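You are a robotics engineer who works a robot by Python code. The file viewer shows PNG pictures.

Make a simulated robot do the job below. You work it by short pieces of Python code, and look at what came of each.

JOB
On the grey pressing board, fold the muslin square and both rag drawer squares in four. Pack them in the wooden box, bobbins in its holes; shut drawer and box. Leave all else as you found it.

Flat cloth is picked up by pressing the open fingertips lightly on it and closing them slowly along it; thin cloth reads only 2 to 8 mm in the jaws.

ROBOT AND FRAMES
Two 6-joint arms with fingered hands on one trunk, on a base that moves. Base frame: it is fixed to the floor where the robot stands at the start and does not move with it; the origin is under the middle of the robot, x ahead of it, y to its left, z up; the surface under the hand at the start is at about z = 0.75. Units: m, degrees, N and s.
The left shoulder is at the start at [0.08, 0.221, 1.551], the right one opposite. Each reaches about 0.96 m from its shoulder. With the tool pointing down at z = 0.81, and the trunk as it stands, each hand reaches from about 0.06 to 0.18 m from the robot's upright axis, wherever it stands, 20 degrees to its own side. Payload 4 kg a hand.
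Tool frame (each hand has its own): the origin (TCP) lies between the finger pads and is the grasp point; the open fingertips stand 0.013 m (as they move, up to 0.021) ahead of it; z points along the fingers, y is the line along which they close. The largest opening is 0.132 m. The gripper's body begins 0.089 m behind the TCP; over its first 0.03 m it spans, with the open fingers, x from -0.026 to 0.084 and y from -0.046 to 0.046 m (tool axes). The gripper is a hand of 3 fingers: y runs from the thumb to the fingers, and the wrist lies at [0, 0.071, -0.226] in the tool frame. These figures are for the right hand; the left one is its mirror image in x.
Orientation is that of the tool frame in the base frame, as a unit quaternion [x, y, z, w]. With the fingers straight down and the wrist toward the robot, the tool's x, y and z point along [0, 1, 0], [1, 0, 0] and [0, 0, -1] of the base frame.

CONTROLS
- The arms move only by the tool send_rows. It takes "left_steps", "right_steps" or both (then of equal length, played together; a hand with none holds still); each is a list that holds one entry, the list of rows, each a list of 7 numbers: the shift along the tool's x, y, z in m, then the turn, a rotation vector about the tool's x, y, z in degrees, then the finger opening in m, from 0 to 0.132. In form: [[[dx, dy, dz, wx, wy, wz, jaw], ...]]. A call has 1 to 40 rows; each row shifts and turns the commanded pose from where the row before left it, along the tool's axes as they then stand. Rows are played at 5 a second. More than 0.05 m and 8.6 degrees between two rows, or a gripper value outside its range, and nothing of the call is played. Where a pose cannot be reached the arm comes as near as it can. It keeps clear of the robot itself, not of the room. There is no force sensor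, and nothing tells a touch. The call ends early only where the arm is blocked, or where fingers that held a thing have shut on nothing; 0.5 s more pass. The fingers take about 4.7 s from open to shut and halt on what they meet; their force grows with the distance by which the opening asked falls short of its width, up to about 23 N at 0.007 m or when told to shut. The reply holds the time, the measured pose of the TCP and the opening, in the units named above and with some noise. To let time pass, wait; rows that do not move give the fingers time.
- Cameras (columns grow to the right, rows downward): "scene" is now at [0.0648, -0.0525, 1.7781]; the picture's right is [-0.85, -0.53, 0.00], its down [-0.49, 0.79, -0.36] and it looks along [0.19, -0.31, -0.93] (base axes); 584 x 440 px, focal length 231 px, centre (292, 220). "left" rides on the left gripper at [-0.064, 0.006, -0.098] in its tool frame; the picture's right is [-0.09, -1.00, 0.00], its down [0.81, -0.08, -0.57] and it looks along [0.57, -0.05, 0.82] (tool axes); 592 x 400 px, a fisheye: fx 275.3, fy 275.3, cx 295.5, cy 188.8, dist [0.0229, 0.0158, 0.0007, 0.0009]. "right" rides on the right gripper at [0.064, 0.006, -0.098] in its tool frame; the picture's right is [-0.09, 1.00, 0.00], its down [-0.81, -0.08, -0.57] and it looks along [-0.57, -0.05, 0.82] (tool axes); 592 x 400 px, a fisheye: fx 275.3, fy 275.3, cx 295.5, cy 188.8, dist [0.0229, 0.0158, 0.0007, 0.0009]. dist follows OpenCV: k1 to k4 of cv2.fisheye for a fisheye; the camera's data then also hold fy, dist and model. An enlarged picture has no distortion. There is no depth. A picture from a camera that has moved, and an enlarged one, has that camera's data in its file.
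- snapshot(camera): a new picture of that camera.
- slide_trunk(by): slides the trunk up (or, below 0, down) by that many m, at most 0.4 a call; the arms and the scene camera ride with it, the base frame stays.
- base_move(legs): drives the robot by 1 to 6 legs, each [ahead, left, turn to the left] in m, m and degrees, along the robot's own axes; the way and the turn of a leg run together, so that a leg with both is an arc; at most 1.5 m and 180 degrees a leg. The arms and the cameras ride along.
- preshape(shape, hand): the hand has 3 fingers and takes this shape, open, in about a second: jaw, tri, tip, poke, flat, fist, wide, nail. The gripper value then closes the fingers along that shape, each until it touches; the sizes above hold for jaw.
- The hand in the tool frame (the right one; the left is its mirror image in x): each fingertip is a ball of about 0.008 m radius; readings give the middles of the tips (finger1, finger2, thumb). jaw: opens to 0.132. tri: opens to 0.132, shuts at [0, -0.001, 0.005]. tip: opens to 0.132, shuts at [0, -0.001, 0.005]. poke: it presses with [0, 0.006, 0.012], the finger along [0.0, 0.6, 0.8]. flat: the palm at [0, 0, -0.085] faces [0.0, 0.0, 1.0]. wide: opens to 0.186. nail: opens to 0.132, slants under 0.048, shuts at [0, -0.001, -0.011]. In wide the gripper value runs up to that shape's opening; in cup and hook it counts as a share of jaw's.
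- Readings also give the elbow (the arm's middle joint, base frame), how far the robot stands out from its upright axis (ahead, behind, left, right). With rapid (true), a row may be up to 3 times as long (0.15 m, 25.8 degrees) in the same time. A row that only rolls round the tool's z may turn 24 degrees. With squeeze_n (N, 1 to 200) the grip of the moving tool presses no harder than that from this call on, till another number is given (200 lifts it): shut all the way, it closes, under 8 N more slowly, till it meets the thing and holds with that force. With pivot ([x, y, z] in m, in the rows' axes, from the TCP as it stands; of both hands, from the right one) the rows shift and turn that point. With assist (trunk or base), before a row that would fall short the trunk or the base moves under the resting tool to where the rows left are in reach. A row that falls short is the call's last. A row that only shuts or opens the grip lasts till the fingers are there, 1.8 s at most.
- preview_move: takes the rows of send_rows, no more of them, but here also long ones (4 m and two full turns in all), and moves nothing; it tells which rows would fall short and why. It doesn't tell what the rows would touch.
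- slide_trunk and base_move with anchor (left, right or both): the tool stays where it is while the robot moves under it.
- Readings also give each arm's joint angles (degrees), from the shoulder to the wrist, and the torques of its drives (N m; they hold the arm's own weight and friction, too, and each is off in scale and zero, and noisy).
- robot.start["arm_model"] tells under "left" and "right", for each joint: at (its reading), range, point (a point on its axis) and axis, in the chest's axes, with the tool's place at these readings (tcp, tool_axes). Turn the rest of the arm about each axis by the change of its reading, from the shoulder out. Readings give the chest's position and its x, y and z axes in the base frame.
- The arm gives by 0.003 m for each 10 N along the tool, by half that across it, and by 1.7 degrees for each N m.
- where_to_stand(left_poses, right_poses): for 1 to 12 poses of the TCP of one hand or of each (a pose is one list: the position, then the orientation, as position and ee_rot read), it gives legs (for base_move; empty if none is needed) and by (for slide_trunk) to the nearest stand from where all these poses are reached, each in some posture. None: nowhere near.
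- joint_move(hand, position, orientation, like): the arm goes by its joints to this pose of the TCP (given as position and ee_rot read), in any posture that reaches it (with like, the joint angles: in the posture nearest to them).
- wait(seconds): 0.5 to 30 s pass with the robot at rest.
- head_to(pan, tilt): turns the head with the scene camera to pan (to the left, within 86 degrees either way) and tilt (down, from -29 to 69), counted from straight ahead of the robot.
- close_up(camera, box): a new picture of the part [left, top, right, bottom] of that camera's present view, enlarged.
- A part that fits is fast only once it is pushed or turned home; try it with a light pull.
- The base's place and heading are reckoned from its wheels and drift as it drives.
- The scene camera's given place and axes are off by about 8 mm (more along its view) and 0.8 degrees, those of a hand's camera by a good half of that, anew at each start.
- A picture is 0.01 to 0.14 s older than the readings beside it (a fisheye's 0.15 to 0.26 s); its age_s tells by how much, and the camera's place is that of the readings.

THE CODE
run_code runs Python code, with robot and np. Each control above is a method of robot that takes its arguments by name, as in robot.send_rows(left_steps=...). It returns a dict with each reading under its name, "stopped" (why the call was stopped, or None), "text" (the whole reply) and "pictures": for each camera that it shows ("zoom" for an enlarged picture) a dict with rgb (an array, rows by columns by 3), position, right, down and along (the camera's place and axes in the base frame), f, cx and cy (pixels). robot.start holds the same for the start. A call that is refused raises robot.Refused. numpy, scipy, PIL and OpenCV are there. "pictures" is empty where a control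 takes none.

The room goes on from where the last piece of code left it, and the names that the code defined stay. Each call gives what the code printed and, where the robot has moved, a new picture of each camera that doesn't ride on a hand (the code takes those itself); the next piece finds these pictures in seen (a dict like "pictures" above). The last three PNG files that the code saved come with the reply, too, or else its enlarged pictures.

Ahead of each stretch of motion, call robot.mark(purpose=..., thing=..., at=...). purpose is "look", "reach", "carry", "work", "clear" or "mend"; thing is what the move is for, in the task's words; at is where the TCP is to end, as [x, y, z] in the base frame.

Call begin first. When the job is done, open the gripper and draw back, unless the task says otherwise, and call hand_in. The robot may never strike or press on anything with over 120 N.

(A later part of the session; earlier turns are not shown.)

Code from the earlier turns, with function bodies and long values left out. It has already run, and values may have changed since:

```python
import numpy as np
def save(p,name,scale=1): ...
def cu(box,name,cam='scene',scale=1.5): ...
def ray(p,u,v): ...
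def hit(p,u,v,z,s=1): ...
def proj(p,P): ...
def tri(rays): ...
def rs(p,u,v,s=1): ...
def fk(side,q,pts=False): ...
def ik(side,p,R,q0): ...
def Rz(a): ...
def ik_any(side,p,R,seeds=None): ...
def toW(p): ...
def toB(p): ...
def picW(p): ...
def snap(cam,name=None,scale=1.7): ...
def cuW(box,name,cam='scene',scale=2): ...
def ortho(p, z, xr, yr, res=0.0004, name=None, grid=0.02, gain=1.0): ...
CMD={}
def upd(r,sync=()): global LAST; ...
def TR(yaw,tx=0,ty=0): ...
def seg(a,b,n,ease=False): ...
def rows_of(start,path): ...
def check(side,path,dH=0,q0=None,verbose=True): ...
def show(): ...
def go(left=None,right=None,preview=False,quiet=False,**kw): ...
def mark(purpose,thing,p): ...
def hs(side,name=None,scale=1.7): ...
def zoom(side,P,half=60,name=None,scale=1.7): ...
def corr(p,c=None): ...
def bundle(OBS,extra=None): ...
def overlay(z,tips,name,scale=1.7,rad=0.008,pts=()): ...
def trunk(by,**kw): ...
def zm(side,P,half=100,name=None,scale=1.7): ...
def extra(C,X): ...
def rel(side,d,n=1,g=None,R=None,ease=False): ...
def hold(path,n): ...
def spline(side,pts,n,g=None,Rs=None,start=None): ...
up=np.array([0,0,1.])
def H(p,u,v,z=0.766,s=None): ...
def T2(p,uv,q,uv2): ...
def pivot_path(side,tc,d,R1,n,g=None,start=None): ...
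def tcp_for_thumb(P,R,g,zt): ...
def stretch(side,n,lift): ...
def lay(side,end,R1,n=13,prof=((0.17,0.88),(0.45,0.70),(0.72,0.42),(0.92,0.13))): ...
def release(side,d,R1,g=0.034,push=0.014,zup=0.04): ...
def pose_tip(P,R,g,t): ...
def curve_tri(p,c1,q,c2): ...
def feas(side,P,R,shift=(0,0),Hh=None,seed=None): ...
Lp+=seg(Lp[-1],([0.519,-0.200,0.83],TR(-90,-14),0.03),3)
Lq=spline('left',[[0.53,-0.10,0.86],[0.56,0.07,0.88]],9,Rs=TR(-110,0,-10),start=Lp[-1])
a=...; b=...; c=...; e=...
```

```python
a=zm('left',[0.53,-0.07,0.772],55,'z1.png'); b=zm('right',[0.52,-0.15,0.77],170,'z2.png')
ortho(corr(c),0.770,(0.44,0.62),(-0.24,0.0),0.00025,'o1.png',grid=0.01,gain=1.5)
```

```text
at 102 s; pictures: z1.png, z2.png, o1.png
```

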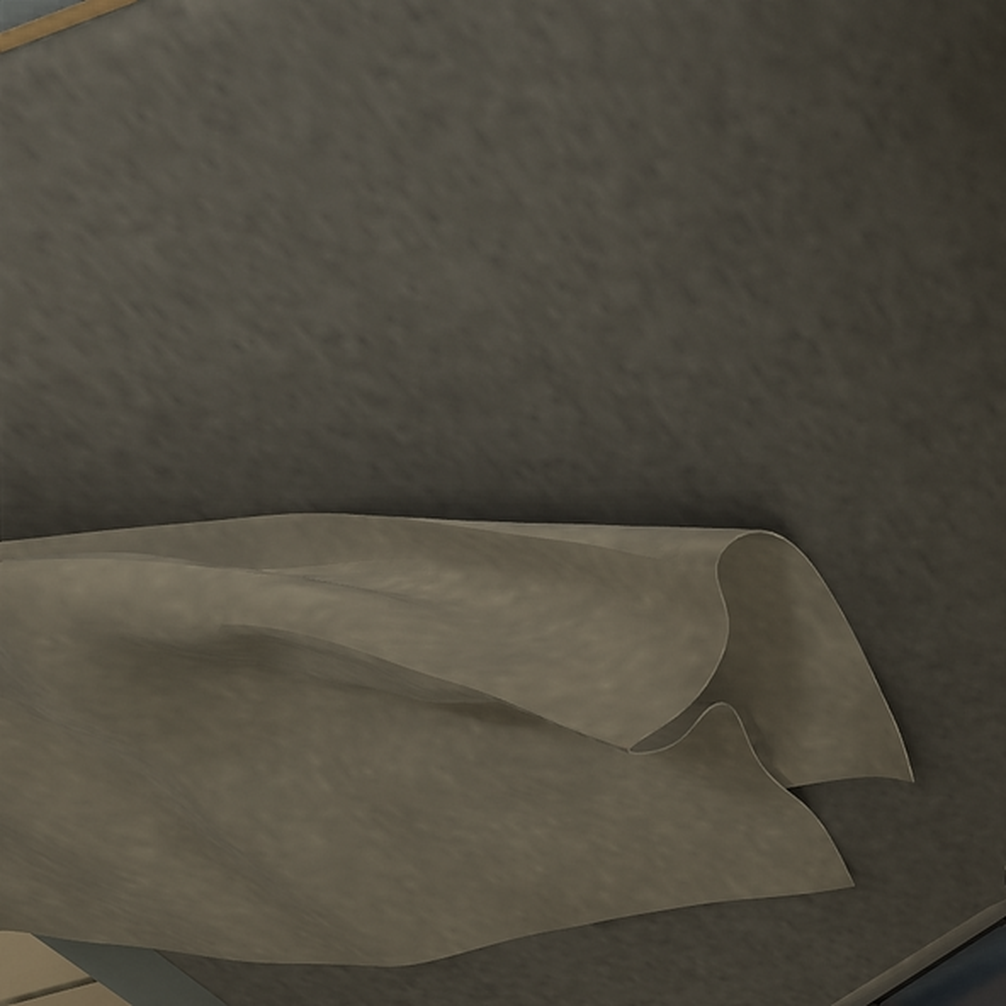

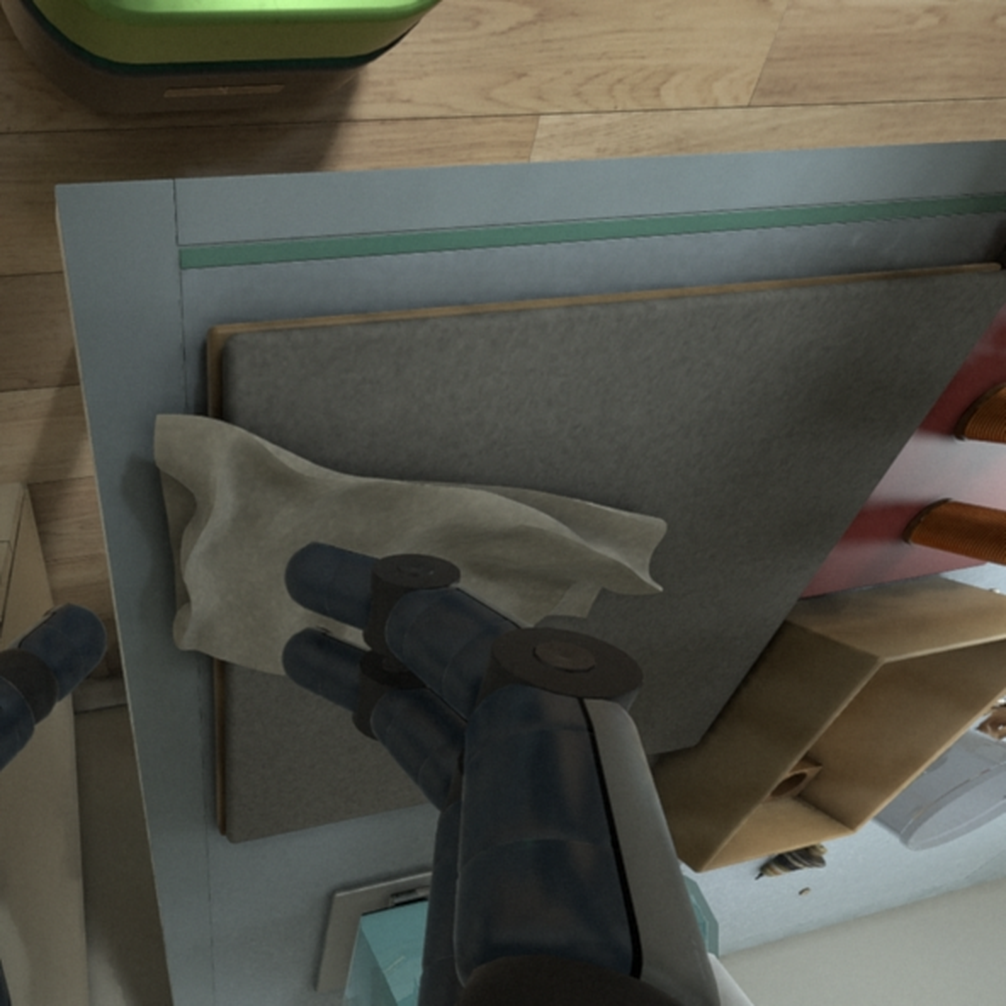

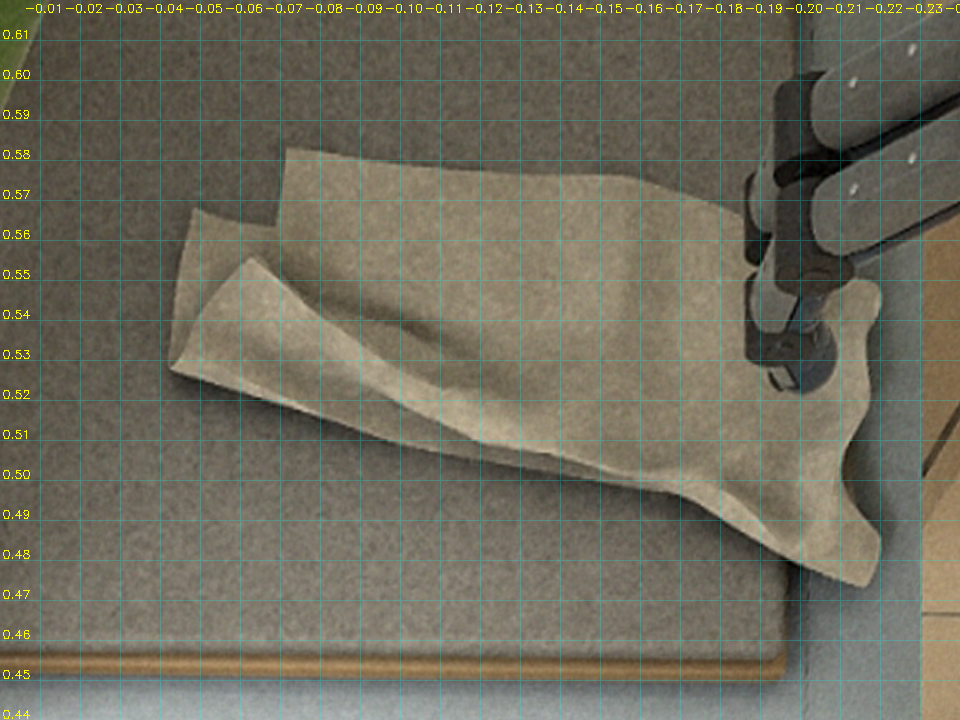

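```python
print('apex L',T2(a,(631,750),c,(404,435)),T2(a,(631,750),b,(662,590)))
print('new spine L',T2(a,(745,535),c,(333,525)),T2(a,(725,545),b,(667,523)))
print('bot corner',T2(a,(913,782),c,(349,397)),'top corner',T2(a,(853,886),c,(431,348)))
print('ridge');curve_tri(a,[(560,722),(480,692),(400,662),(320,638)],b,[(662,590),(630,570),(590,545),(550,515),(500,495),(460,486)])
print('right end',T2(b,(157,415),c,(1003,705)),T2(b,(155,455),c,(1010,672)))
print('spine R');curve_tri(b,[(190,415),(225,420),(260,440),(300,460),(350,476)],c,[(1003,705),(965,698),(925,685),(880,664),(840,640),(815,628),(760,620),(700,612)])
```

```text
apex L (array([ 0.5418, -0.0611,  0.7976]), 0.6) (array([ 0.5424, -0.0606,  0.7989]), 0.4)
new spine L (array([ 0.527 , -0.0428,  0.7744]), 0.7) (array([ 0.5281, -0.0436,  0.7795]), 1.2)
bot corner (array([ 0.5688, -0.0486,  0.7698]), 0.8) top corner (array([ 0.5847, -0.0721,  0.7683]), 0.7)
ridge
(560, 722) [ 0.5372 -0.0689  0.7956] 0.0 (np.float64(637.0), np.float64(574.0))
(480, 692) [ 0.5315 -0.0775  0.7932] 0.0 (np.float64(614.0), np.float64(560.0))
(400, 662) [ 0.5259 -0.0861  0.7906] 0.0 (np.float64(590.0), np.float64(545.0))
(320, 638) [ 0.5207 -0.0936  0.7899] 0.0 (np.float64(573.0), np.float64(532.0))
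right end (array([ 0.4744, -0.2168,  0.7699]), 0.8) (array([ 0.4832, -0.2191,  0.7724]), 1.2)
spine R
(190, 415) [ 0.4762 -0.2074  0.7693] 0.0 (np.float64(964.0), np.float64(698.0))
(225, 420) [ 0.4782 -0.1985  0.772 ] 0.1 (np.float64(932.0), np.float64(687.0))
(260, 440) [ 0.485  -0.1879  0.7698] 0.0 (np.float64(887.0), np.float64(667.0))
(300, 460) [ 0.4916 -0.1765  0.7718] 0.0 (np.float64(842.0), np.float64(641.0))
(350, 476) [ 0.4998 -0.1579  0.7674] 0.0 (np.float64(767.0), np.float64(621.0))
at 102 s; pictures: none, as the robot has not moved
```

```python
A=np.array([0.5275,-0.079,0.789]); RL=TR(-205)
Lp=spline('left',[[0.54,-0.02,0.865],A+up*0.045],12,g=0.036,Rs=RL); Lp+=seg(Lp[-1],(A,RL,0.036),4,True)
e,_=check('left',Lp+seg(Lp[-1],([0.49,-0.066,0.784],TR(-188,0,-15),0),3))
rr=go(Lp,preview=True)
if e<1e-3 and 'every row' in rr['text']:
    mark('mend','muslin square',A); go(Lp)
    a=zm('left',[0.53,-0.08,0.78],100,'z1.png'); b=zm('right',[0.53,-0.09,0.78],70,'z2.png')
```

```text
left ik err 0.0000 min [ -44.    2.    0.   82.  -44.  -97. -169.] max [-29.  13.   0.  97.  -7. -51. -97.] end [ -44.    2.    0.   91.  -40.  -52. -131.]
every row is in reach
left fingertips at the last pose, as now bent (base frame): [[0.471, -0.461, 0.783], [0.457, -0.481, 0.783], [0.503, -0.498, 0.784]]
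t 105.3
left p [ 0.5273 -0.0788  0.7878] d(mm) [-0.2  0.2 -1.2] rot [0.  0.2 0.3] g 0.0347 tips [[-0.0116, 0.0255, 0.0055], [0.012, 0.0254, 0.0057], [0.0005, -0.0264, 0.0043]]
right p [ 0.5198 -0.2214  0.8161] d(mm) [-0.2  0.6  1.1] rot [0.3 0.  0.3] g 0.044 tips [[0.0118, 0.0298, 0.0043], [-0.0116, 0.0303, 0.005], [0.0, -0.0309, 0.004]]
at 105 s; pictures: scene, z1.png, z2.png
```

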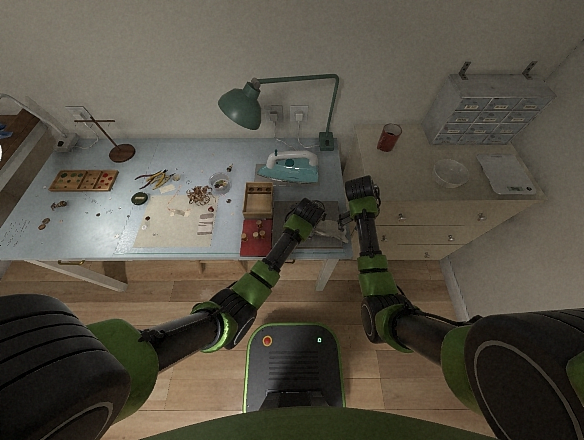

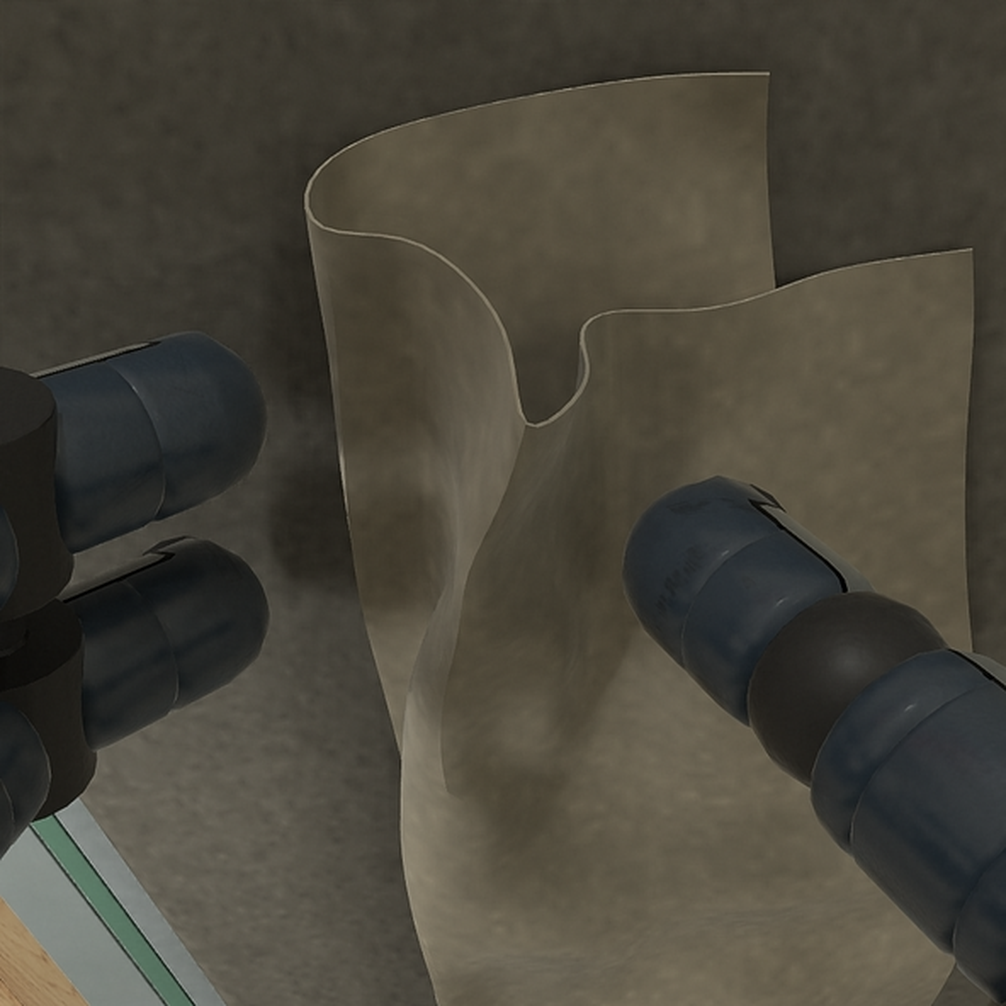

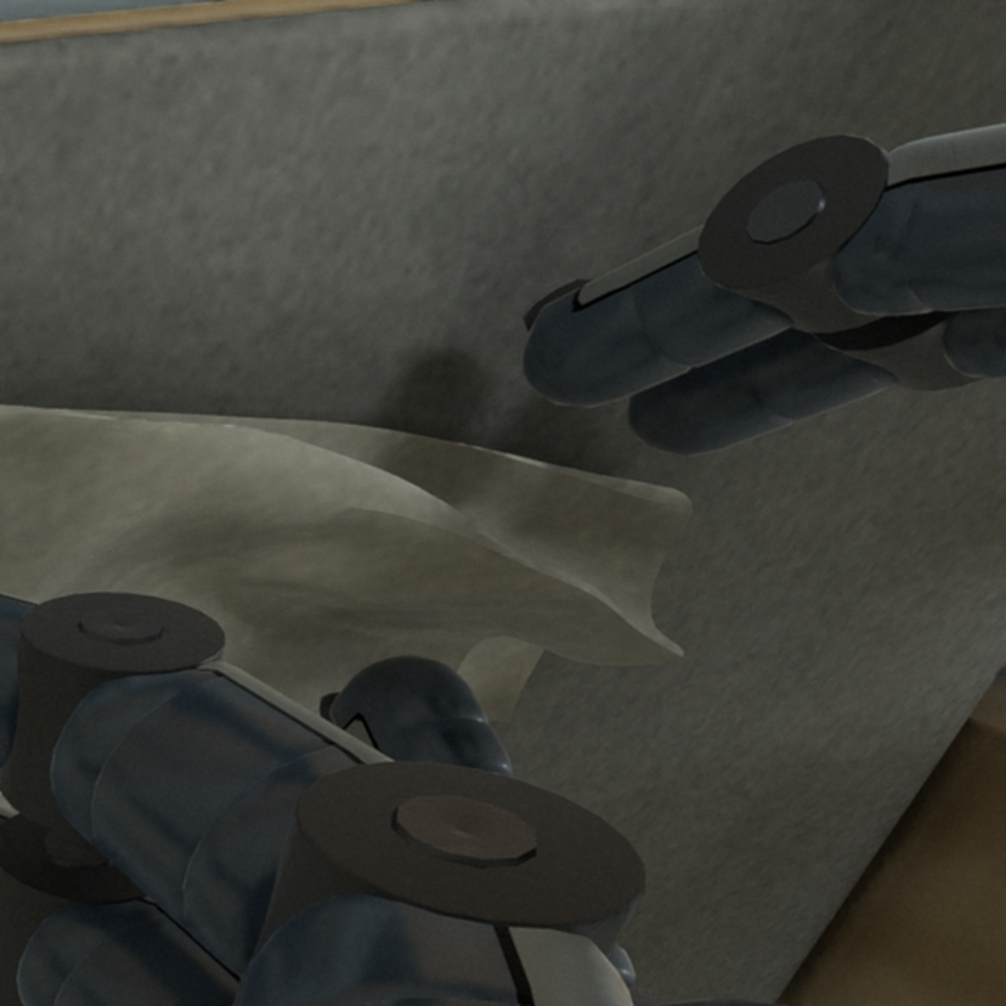

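```python
go(hold(rel('left',[0.001,-0.0005,0],8,g=0.0),2),quiet=True)
Lp=spline('left',[[0.526,-0.083,0.812],[0.517,-0.084,0.824],[0.501,-0.076,0.809],[0.487,-0.069,0.787]],13,Rs=TR(-186,0,-15))
check('left',Lp); go(Lp)
a=zm('left',[0.52,-0.09,0.77],130,'z1.png'); b=zm('right',[0.52,-0.15,0.77],150,'z2.png'); c=zoom('scene',[0.53,-0.12,0.76],30,'z3.png',2)
```

```text
left ik err 0.0000 min [ -45.    2.    0.   83.  -41.  -58. -166.] max [ -36.   13.    0.   93.  -10.  -54. -128.] end [ -45.    2.    0.   91.  -41.  -54. -128.]
t 111.2
left p [ 0.487  -0.0689  0.7865] d(mm) [-0.   0.1 -0.5] rot [-0.1 -0.  -0.1] g 0.0062 tips [[-0.0125, 0.0058, 0.0025], [0.0125, 0.0067, 0.0021], [0.0001, -0.0046, 0.0004]]
right p [ 0.5197 -0.2214  0.8162] d(mm) [-0.3  0.6  1.2] rot [0.3 0.  0.3] g 0.044 tips [[0.0118, 0.0298, 0.0043], [-0.0116, 0.0303, 0.005], [0.0, -0.0309, 0.004]]
at 111 s; pictures: scene, z1.png, z2.png, z3.png
```

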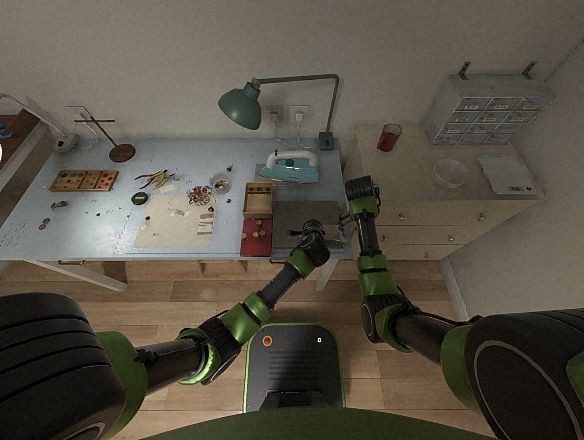

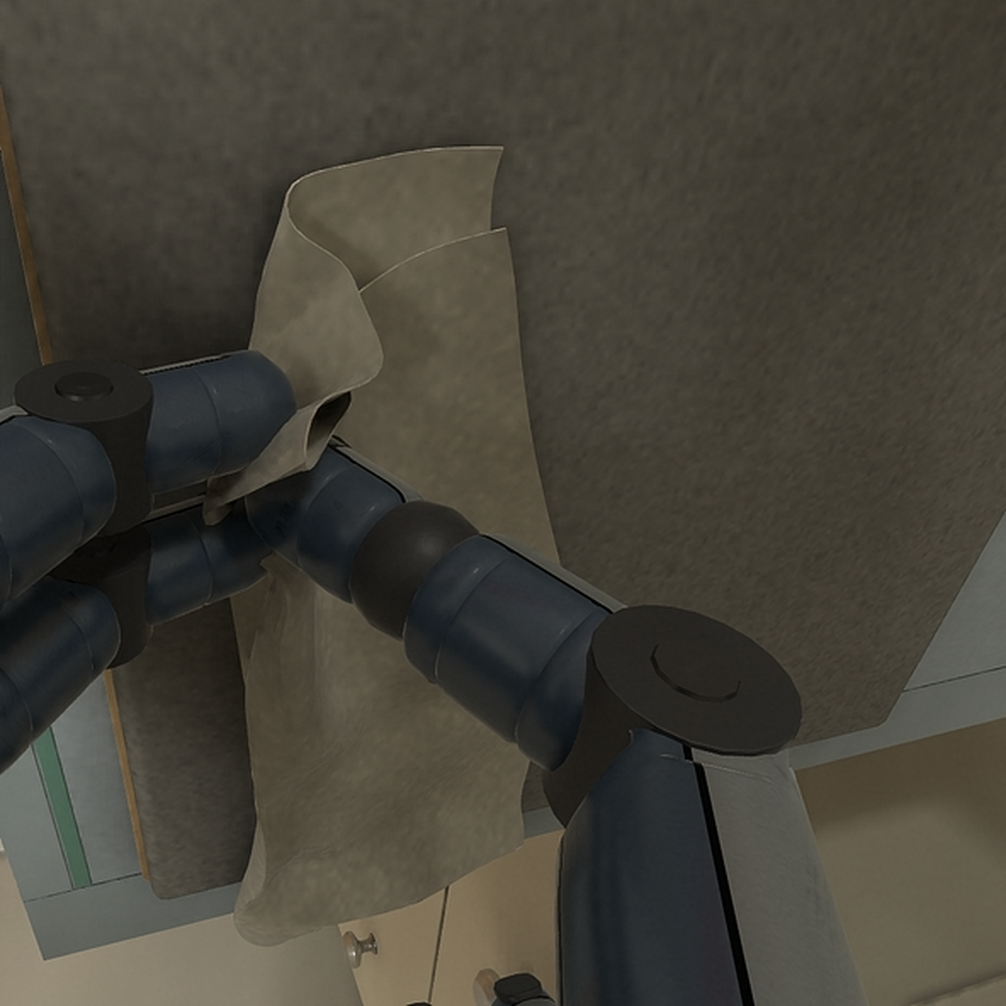

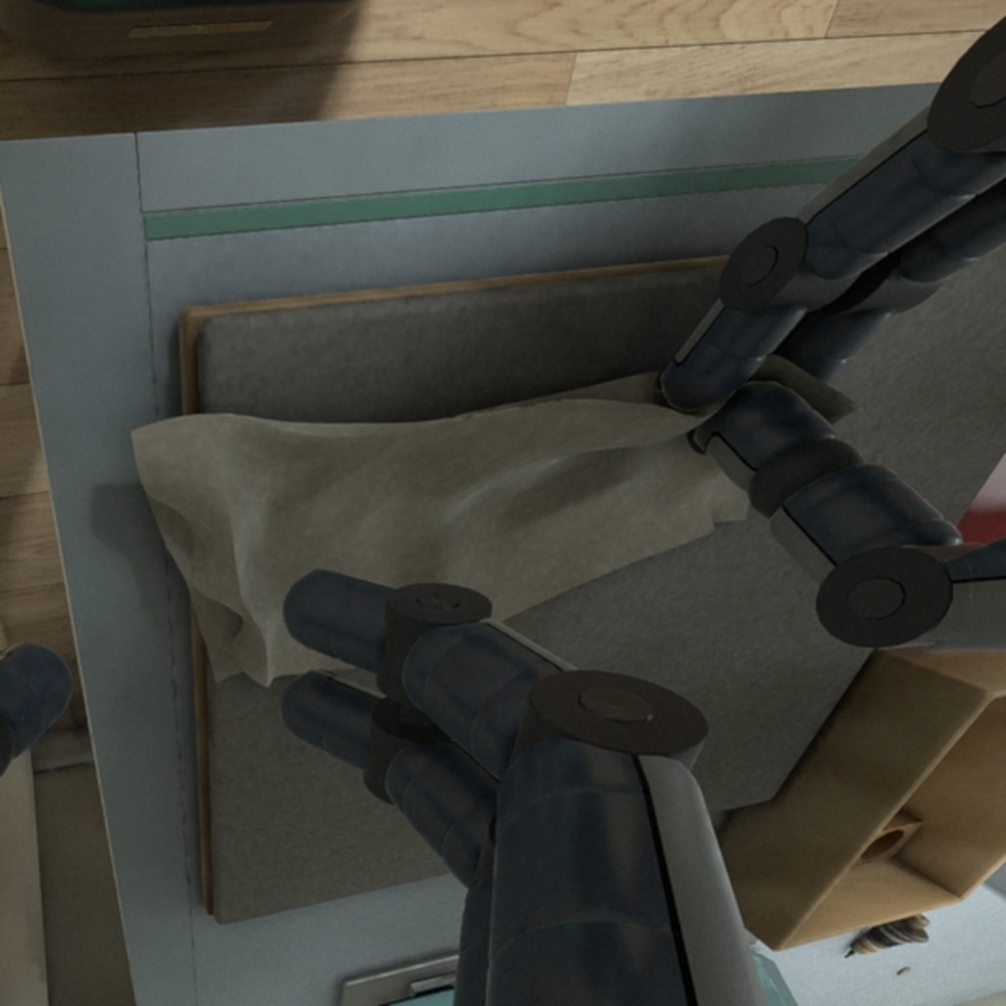

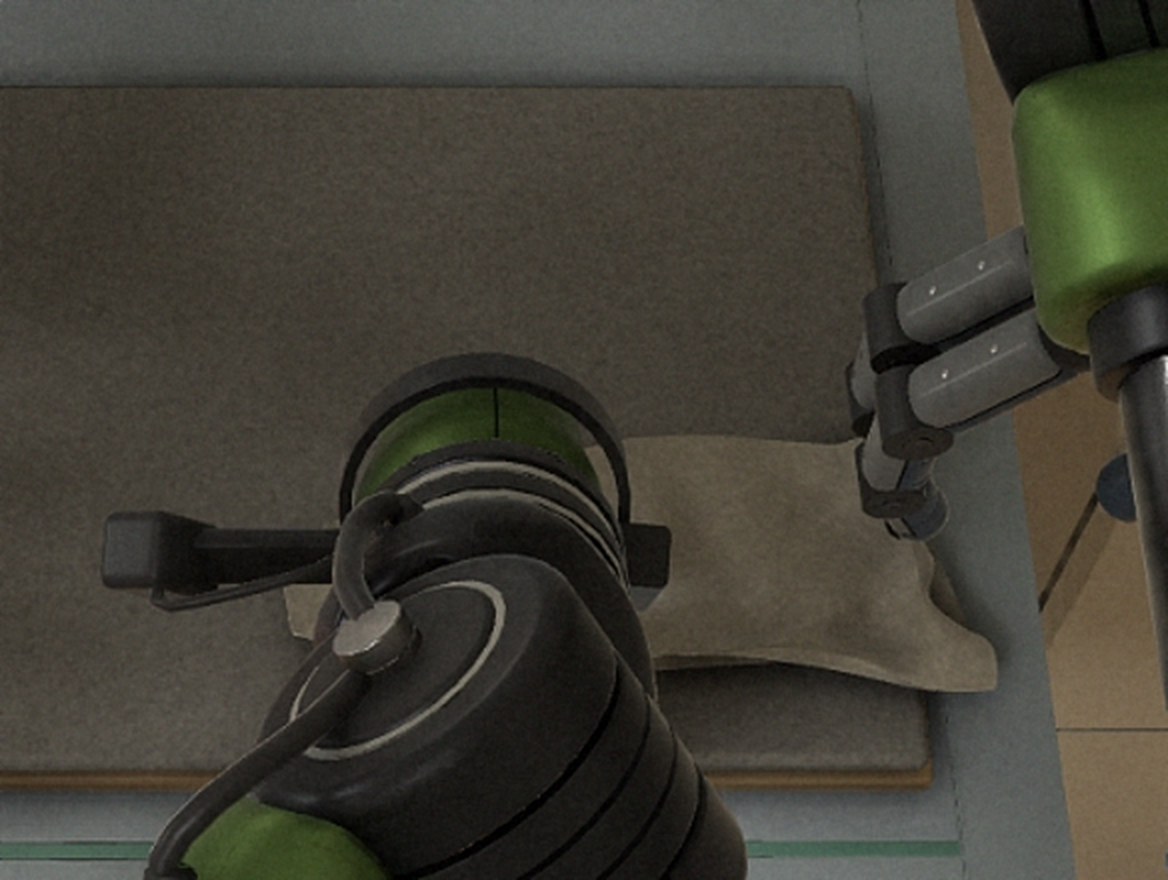

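```python
mark('clear','muslin square',[0.54,0.07,0.87])
Lp=rel('left',[-0.010,0.001,0.008],7,g=0.04,R=TR(-186,0,-5))
Lp+=spline('left',[[0.476,-0.062,0.83],[0.50,0.0,0.865],[0.53,0.07,0.87]],8,Rs=TR(-170),start=Lp[-1])
check('left',Lp); go(Lp)
a=zm('left',[0.52,-0.10,0.77],60,'z1.png'); b=zm('right',[0.52,-0.15,0.77],150,'z2.png'); c=zoom('scene',[0.53,-0.12,0.76],30,None,2)
ortho(corr(c),0.770,(0.44,0.62),(-0.24,0.0),0.00025,'o1.png',grid=0.01,gain=1.5)
```

```text
left ik err 0.0000 min [ -45.    2.    0.   91.  -39.  -76. -148.] max [ -23.    6.    0.  105.  -21.  -55. -130.] end [ -23.    6.    0.  105.  -21.  -76. -148.]
t 114.7
left p [0.5291 0.0714 0.8693] d(mm) [-0.9  1.4 -0.7] rot [-0.   0.2  0.3] g 0.0406 tips [[-0.0121, 0.0274, 0.005], [0.0113, 0.0283, 0.0051], [0.0002, -0.0293, 0.0036]]
right p [ 0.5203 -0.2213  0.8157] d(mm) [0.3 0.7 0.7] rot [0.3 0.  0.3] g 0.044 tips [[0.0118, 0.0298, 0.0043], [-0.0116, 0.0303, 0.005], [0.0, -0.0309, 0.004]]
at 115 s; pictures: scene, z1.png, z2.png, o1.png
```

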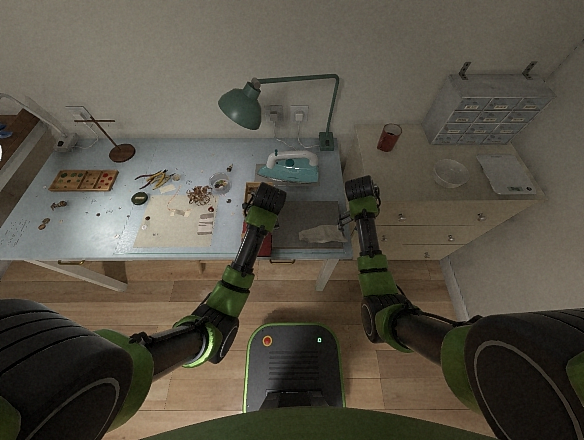

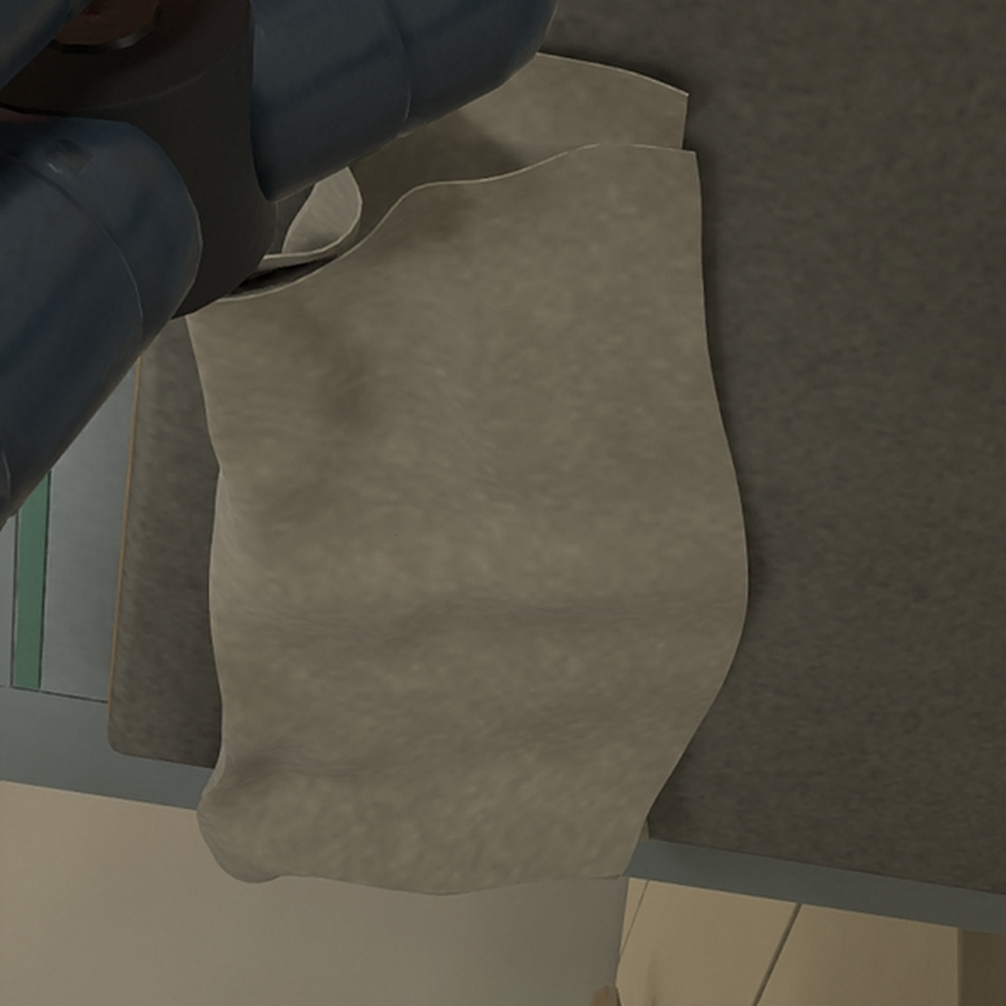

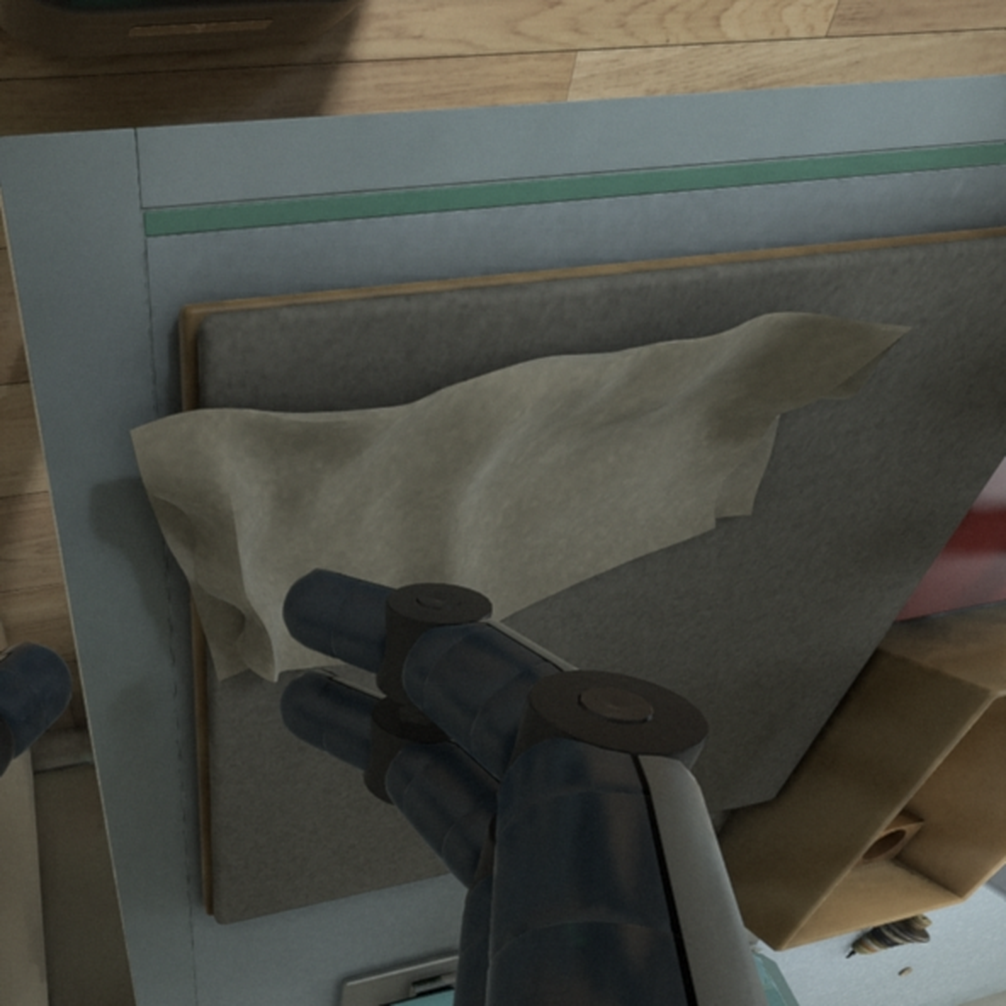

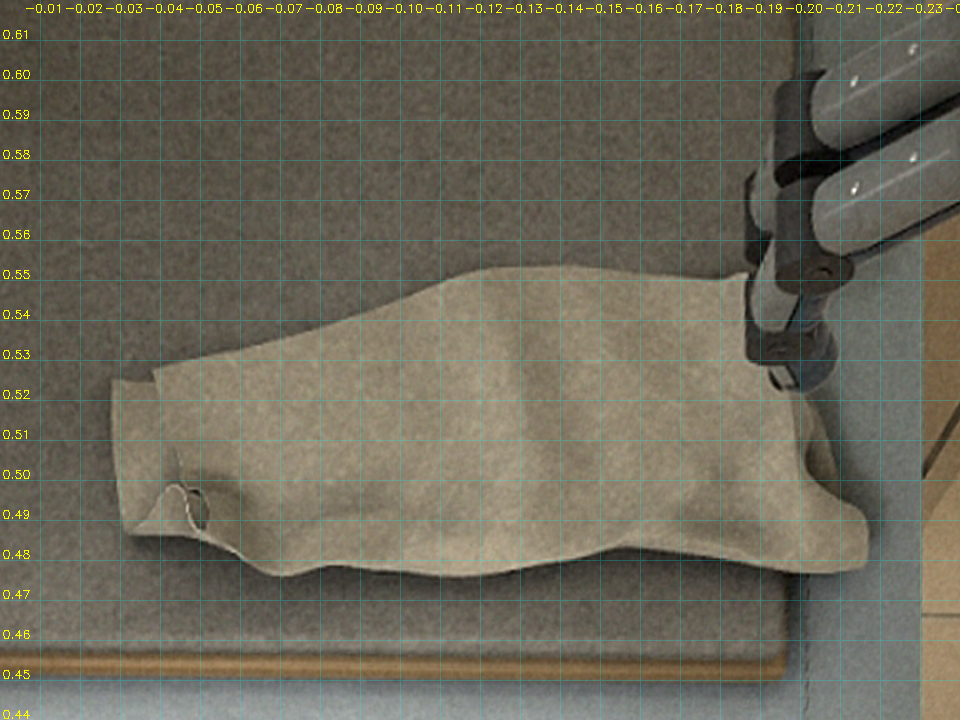

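```python
print('apex',T2(b,(908,327),c,(370,625)) , 'corners',H(b,751,515),H(b,715,530))
RL=TR(-176); A=np.array([0.511,-0.060,0.7793])
Lp=spline('left',[[0.53,-0.02,0.845],A+[0.012,0,0.028],A+[0.004,0,0.008]],10,g=0.012,Rs=RL)
Lp+=seg(Lp[-1],(A,RL,0.012),2)
mark('mend','muslin square',A+[-0.017,0,0]); check('left',Lp)
Lp+=seg(Lp[-1],(A+[-0.017,-0.001,0],RL,0.046),8)
Lp+=seg(Lp[-1],(A+[-0.019,-0.001,0.004],RL,0.051),1); Lp+=seg(Lp[-1],(A+[-0.015,0.01,0.05],RL,0.058),3)
go(Lp)
a=zm('left',[0.51,-0.09,0.77],110,'z1.png'); b=zm('right',[0.52,-0.15,0.77],150,'z2.png')
```

```text
apex (array([ 0.4789, -0.0503,  0.7999]), 5.3) corners [ 0.527  -0.0238  0.766 ] [ 0.5299 -0.0353  0.766 ]
left ik err 0.0000 min [ -38.    7.    0.   82.  -29.  -76. -147.] max [ -25.   13.    0.  103.  -22.  -65. -132.] end [ -38.   12.    0.   82.  -29.  -65. -132.]
t 119.9
left p [ 0.496  -0.0492  0.8284] d(mm) [-0.   0.8 -0.9] rot [0.2 0.  0. ] g 0.0582 tips [[-0.012, 0.0369, 0.0049], [0.012, 0.0361, 0.0059], [-0.0003, -0.0369, 0.0042]]
right p [ 0.5203 -0.2216  0.8156] d(mm) [0.3 0.4 0.6] rot [0.3 0.  0.3] g 0.044 tips [[0.0118, 0.0298, 0.0043], [-0.0116, 0.0303, 0.005], [0.0, -0.0309, 0.004]]
at 120 s; pictures: scene, z1.png, z2.png
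```

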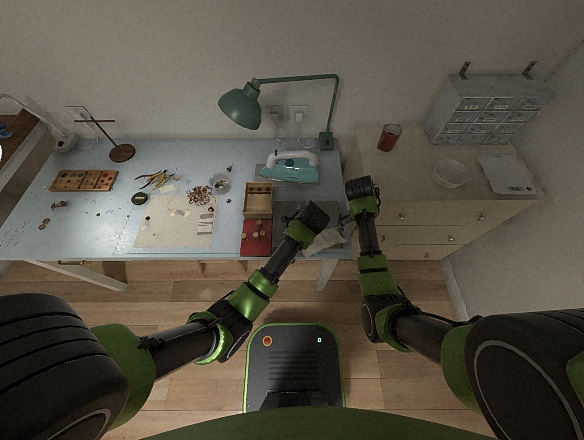

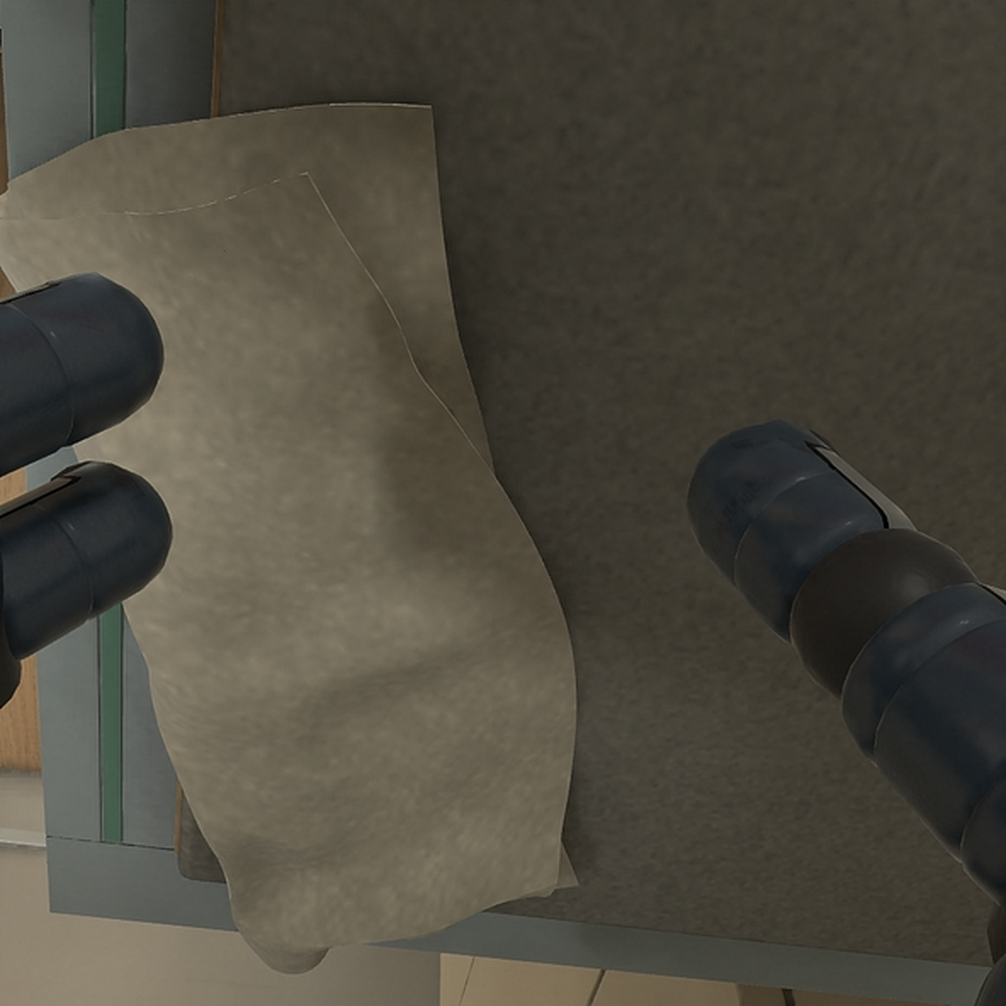

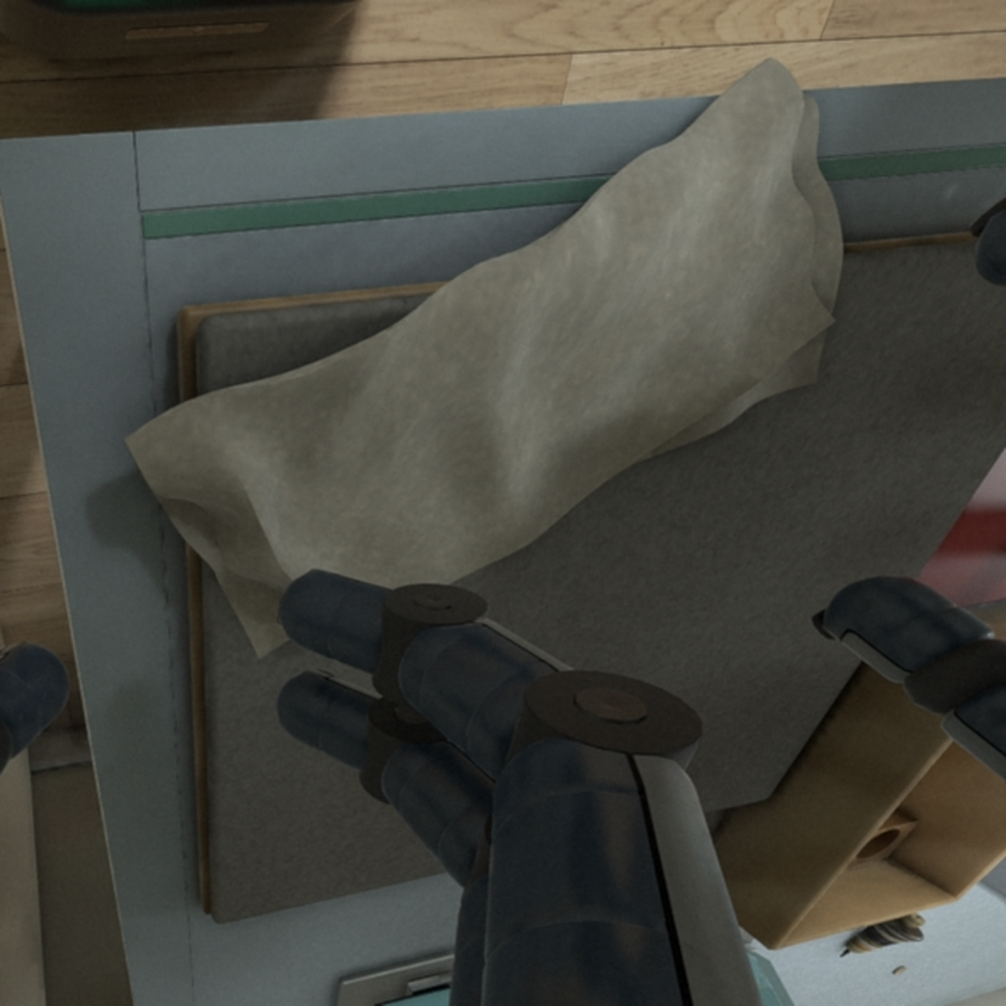

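```python
ortho(corr(a),0.767,(0.41,0.59),(-0.24,0.0),0.00025,'o1.png',grid=0.01,gain=1.5); ortho(corr(b),0.767,(0.41,0.59),(-0.24,0.0),0.00025,'o2.png',grid=0.01,gain=1.5)
print(T2(a,(432,106),b,(817,383)),T2(a,(308,173),b,(834,320)),T2(a,(578,885),b,(258,658)))
```

```text
(array([ 0.4904, -0.0243,  0.7683]), 0.5) (array([ 0.4747, -0.0348,  0.7725]), 0.5) (array([ 0.5466, -0.1848,  0.7676]), 2.0)
at 120 s; pictures: o1.png, o2.png
```

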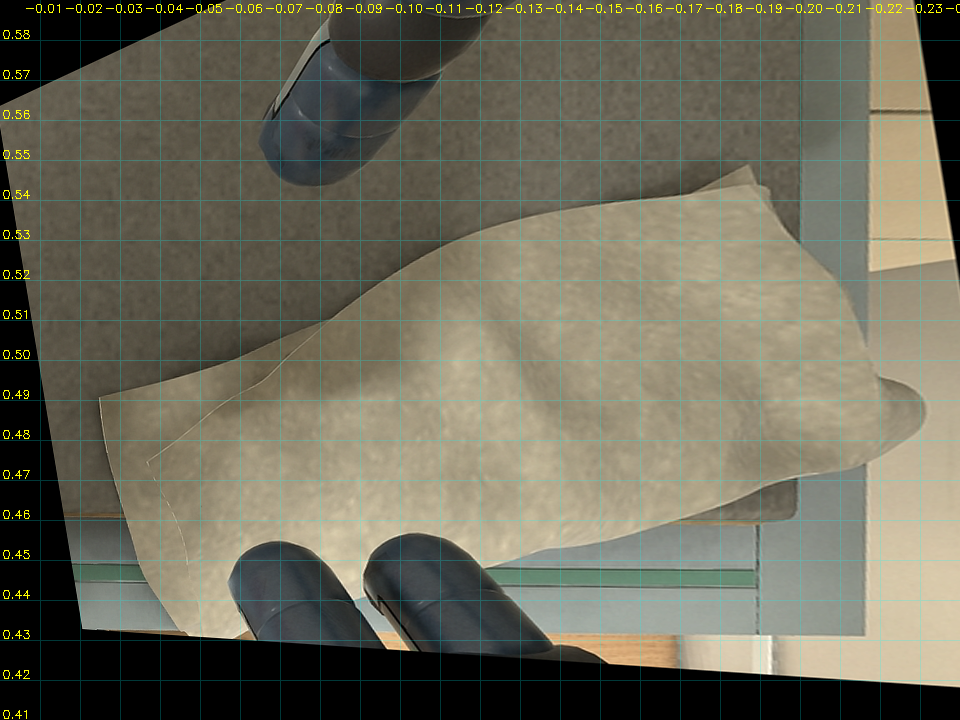

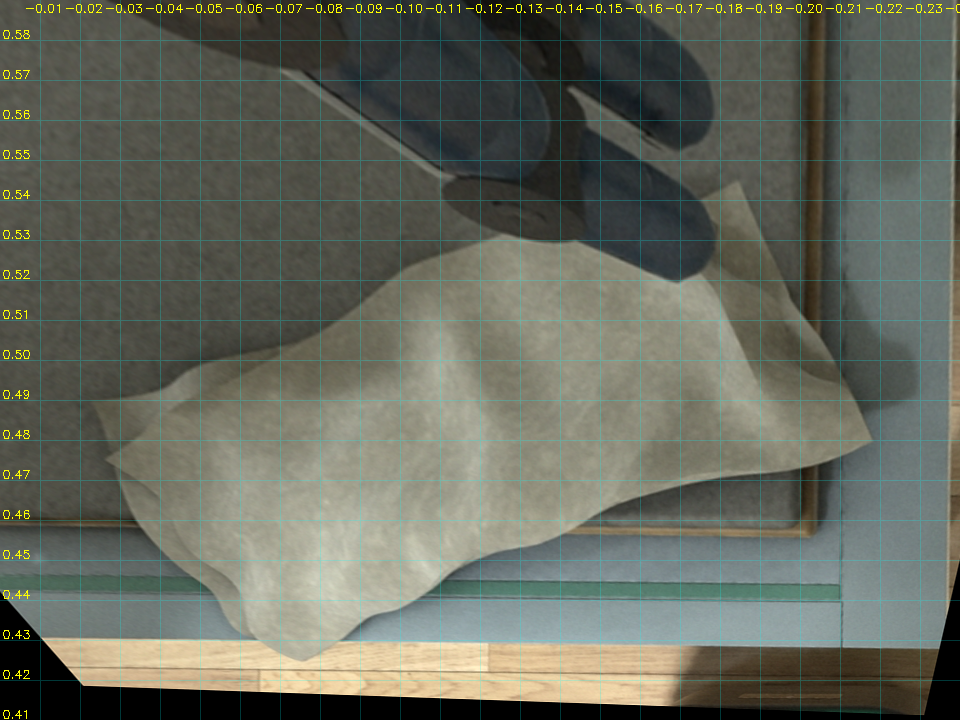

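```python
g=0.058; R8=TR(-172,0,9); tcx=np.array([0,-(g/2+0.009),0.0158])
A=pose_tip([0.4845,-0.033,0.7640],R8,g,tcx)
mark('mend','muslin square',A[0]+[0.064,-0.012,0])
Lp=spline('left',[A[0]+[0.008,0,0.02],A[0]],7,Rs=R8)
go(hold(Lp,1))
a=zm('left',[0.49,-0.05,0.77],90,'z1.png')
Lp=seg(CMD['left'],(A[0]+[0.064,-0.012,0],TR(-176,0,9),g),12,True); check('left',Lp)
go(Lp)
a=zm('left',[0.52,-0.10,0.77],110,'z2.png'); b=zm('right',[0.52,-0.15,0.77],150,'z3.png')
```

```text
t 121.7
left p [ 0.4501 -0.0381  0.7867] d(mm) [0.3 0.2 1.2] rot [ 0.1 -0.2  0.2] g 0.0582 tips [[-0.012, 0.0369, 0.0049], [0.012, 0.0361, 0.0059], [-0.0003, -0.0369, 0.0042]]
right p [ 0.5203 -0.2215  0.8158] d(mm) [0.3 0.5 0.8] rot [0.3 0.  0.3] g 0.044 tips [[0.0118, 0.0298, 0.0043], [-0.0116, 0.0303, 0.005], [0.0, -0.0309, 0.004]]
left ik err 0.0000 min [ -38.    7.    0.   79.  -23.  -77. -139.] max [ -35.   16.    0.   90.  -20.  -71. -133.] end [ -35.   16.    0.   79.  -20.  -71. -139.]
t 124.4
left p [ 0.5131 -0.0503  0.7866] d(mm) [-0.7 -0.   1.1] rot [-0.  -0.2  0.2] g 0.0594 tips [[-0.012, 0.0369, 0.0049], [0.012, 0.0361, 0.0059], [-0.0001, -0.039, 0.0039]]
right p [ 0.5203 -0.2216  0.8158] d(mm) [0.3 0.4 0.8] rot [0.3 0.  0.3] g 0.044 tips [[0.0118, 0.0298, 0.0043], [-0.0116, 0.0303, 0.005], [0.0, -0.0309, 0.004]]
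at 124 s; pictures: scene, z1.png, z2.png, z3.png
```

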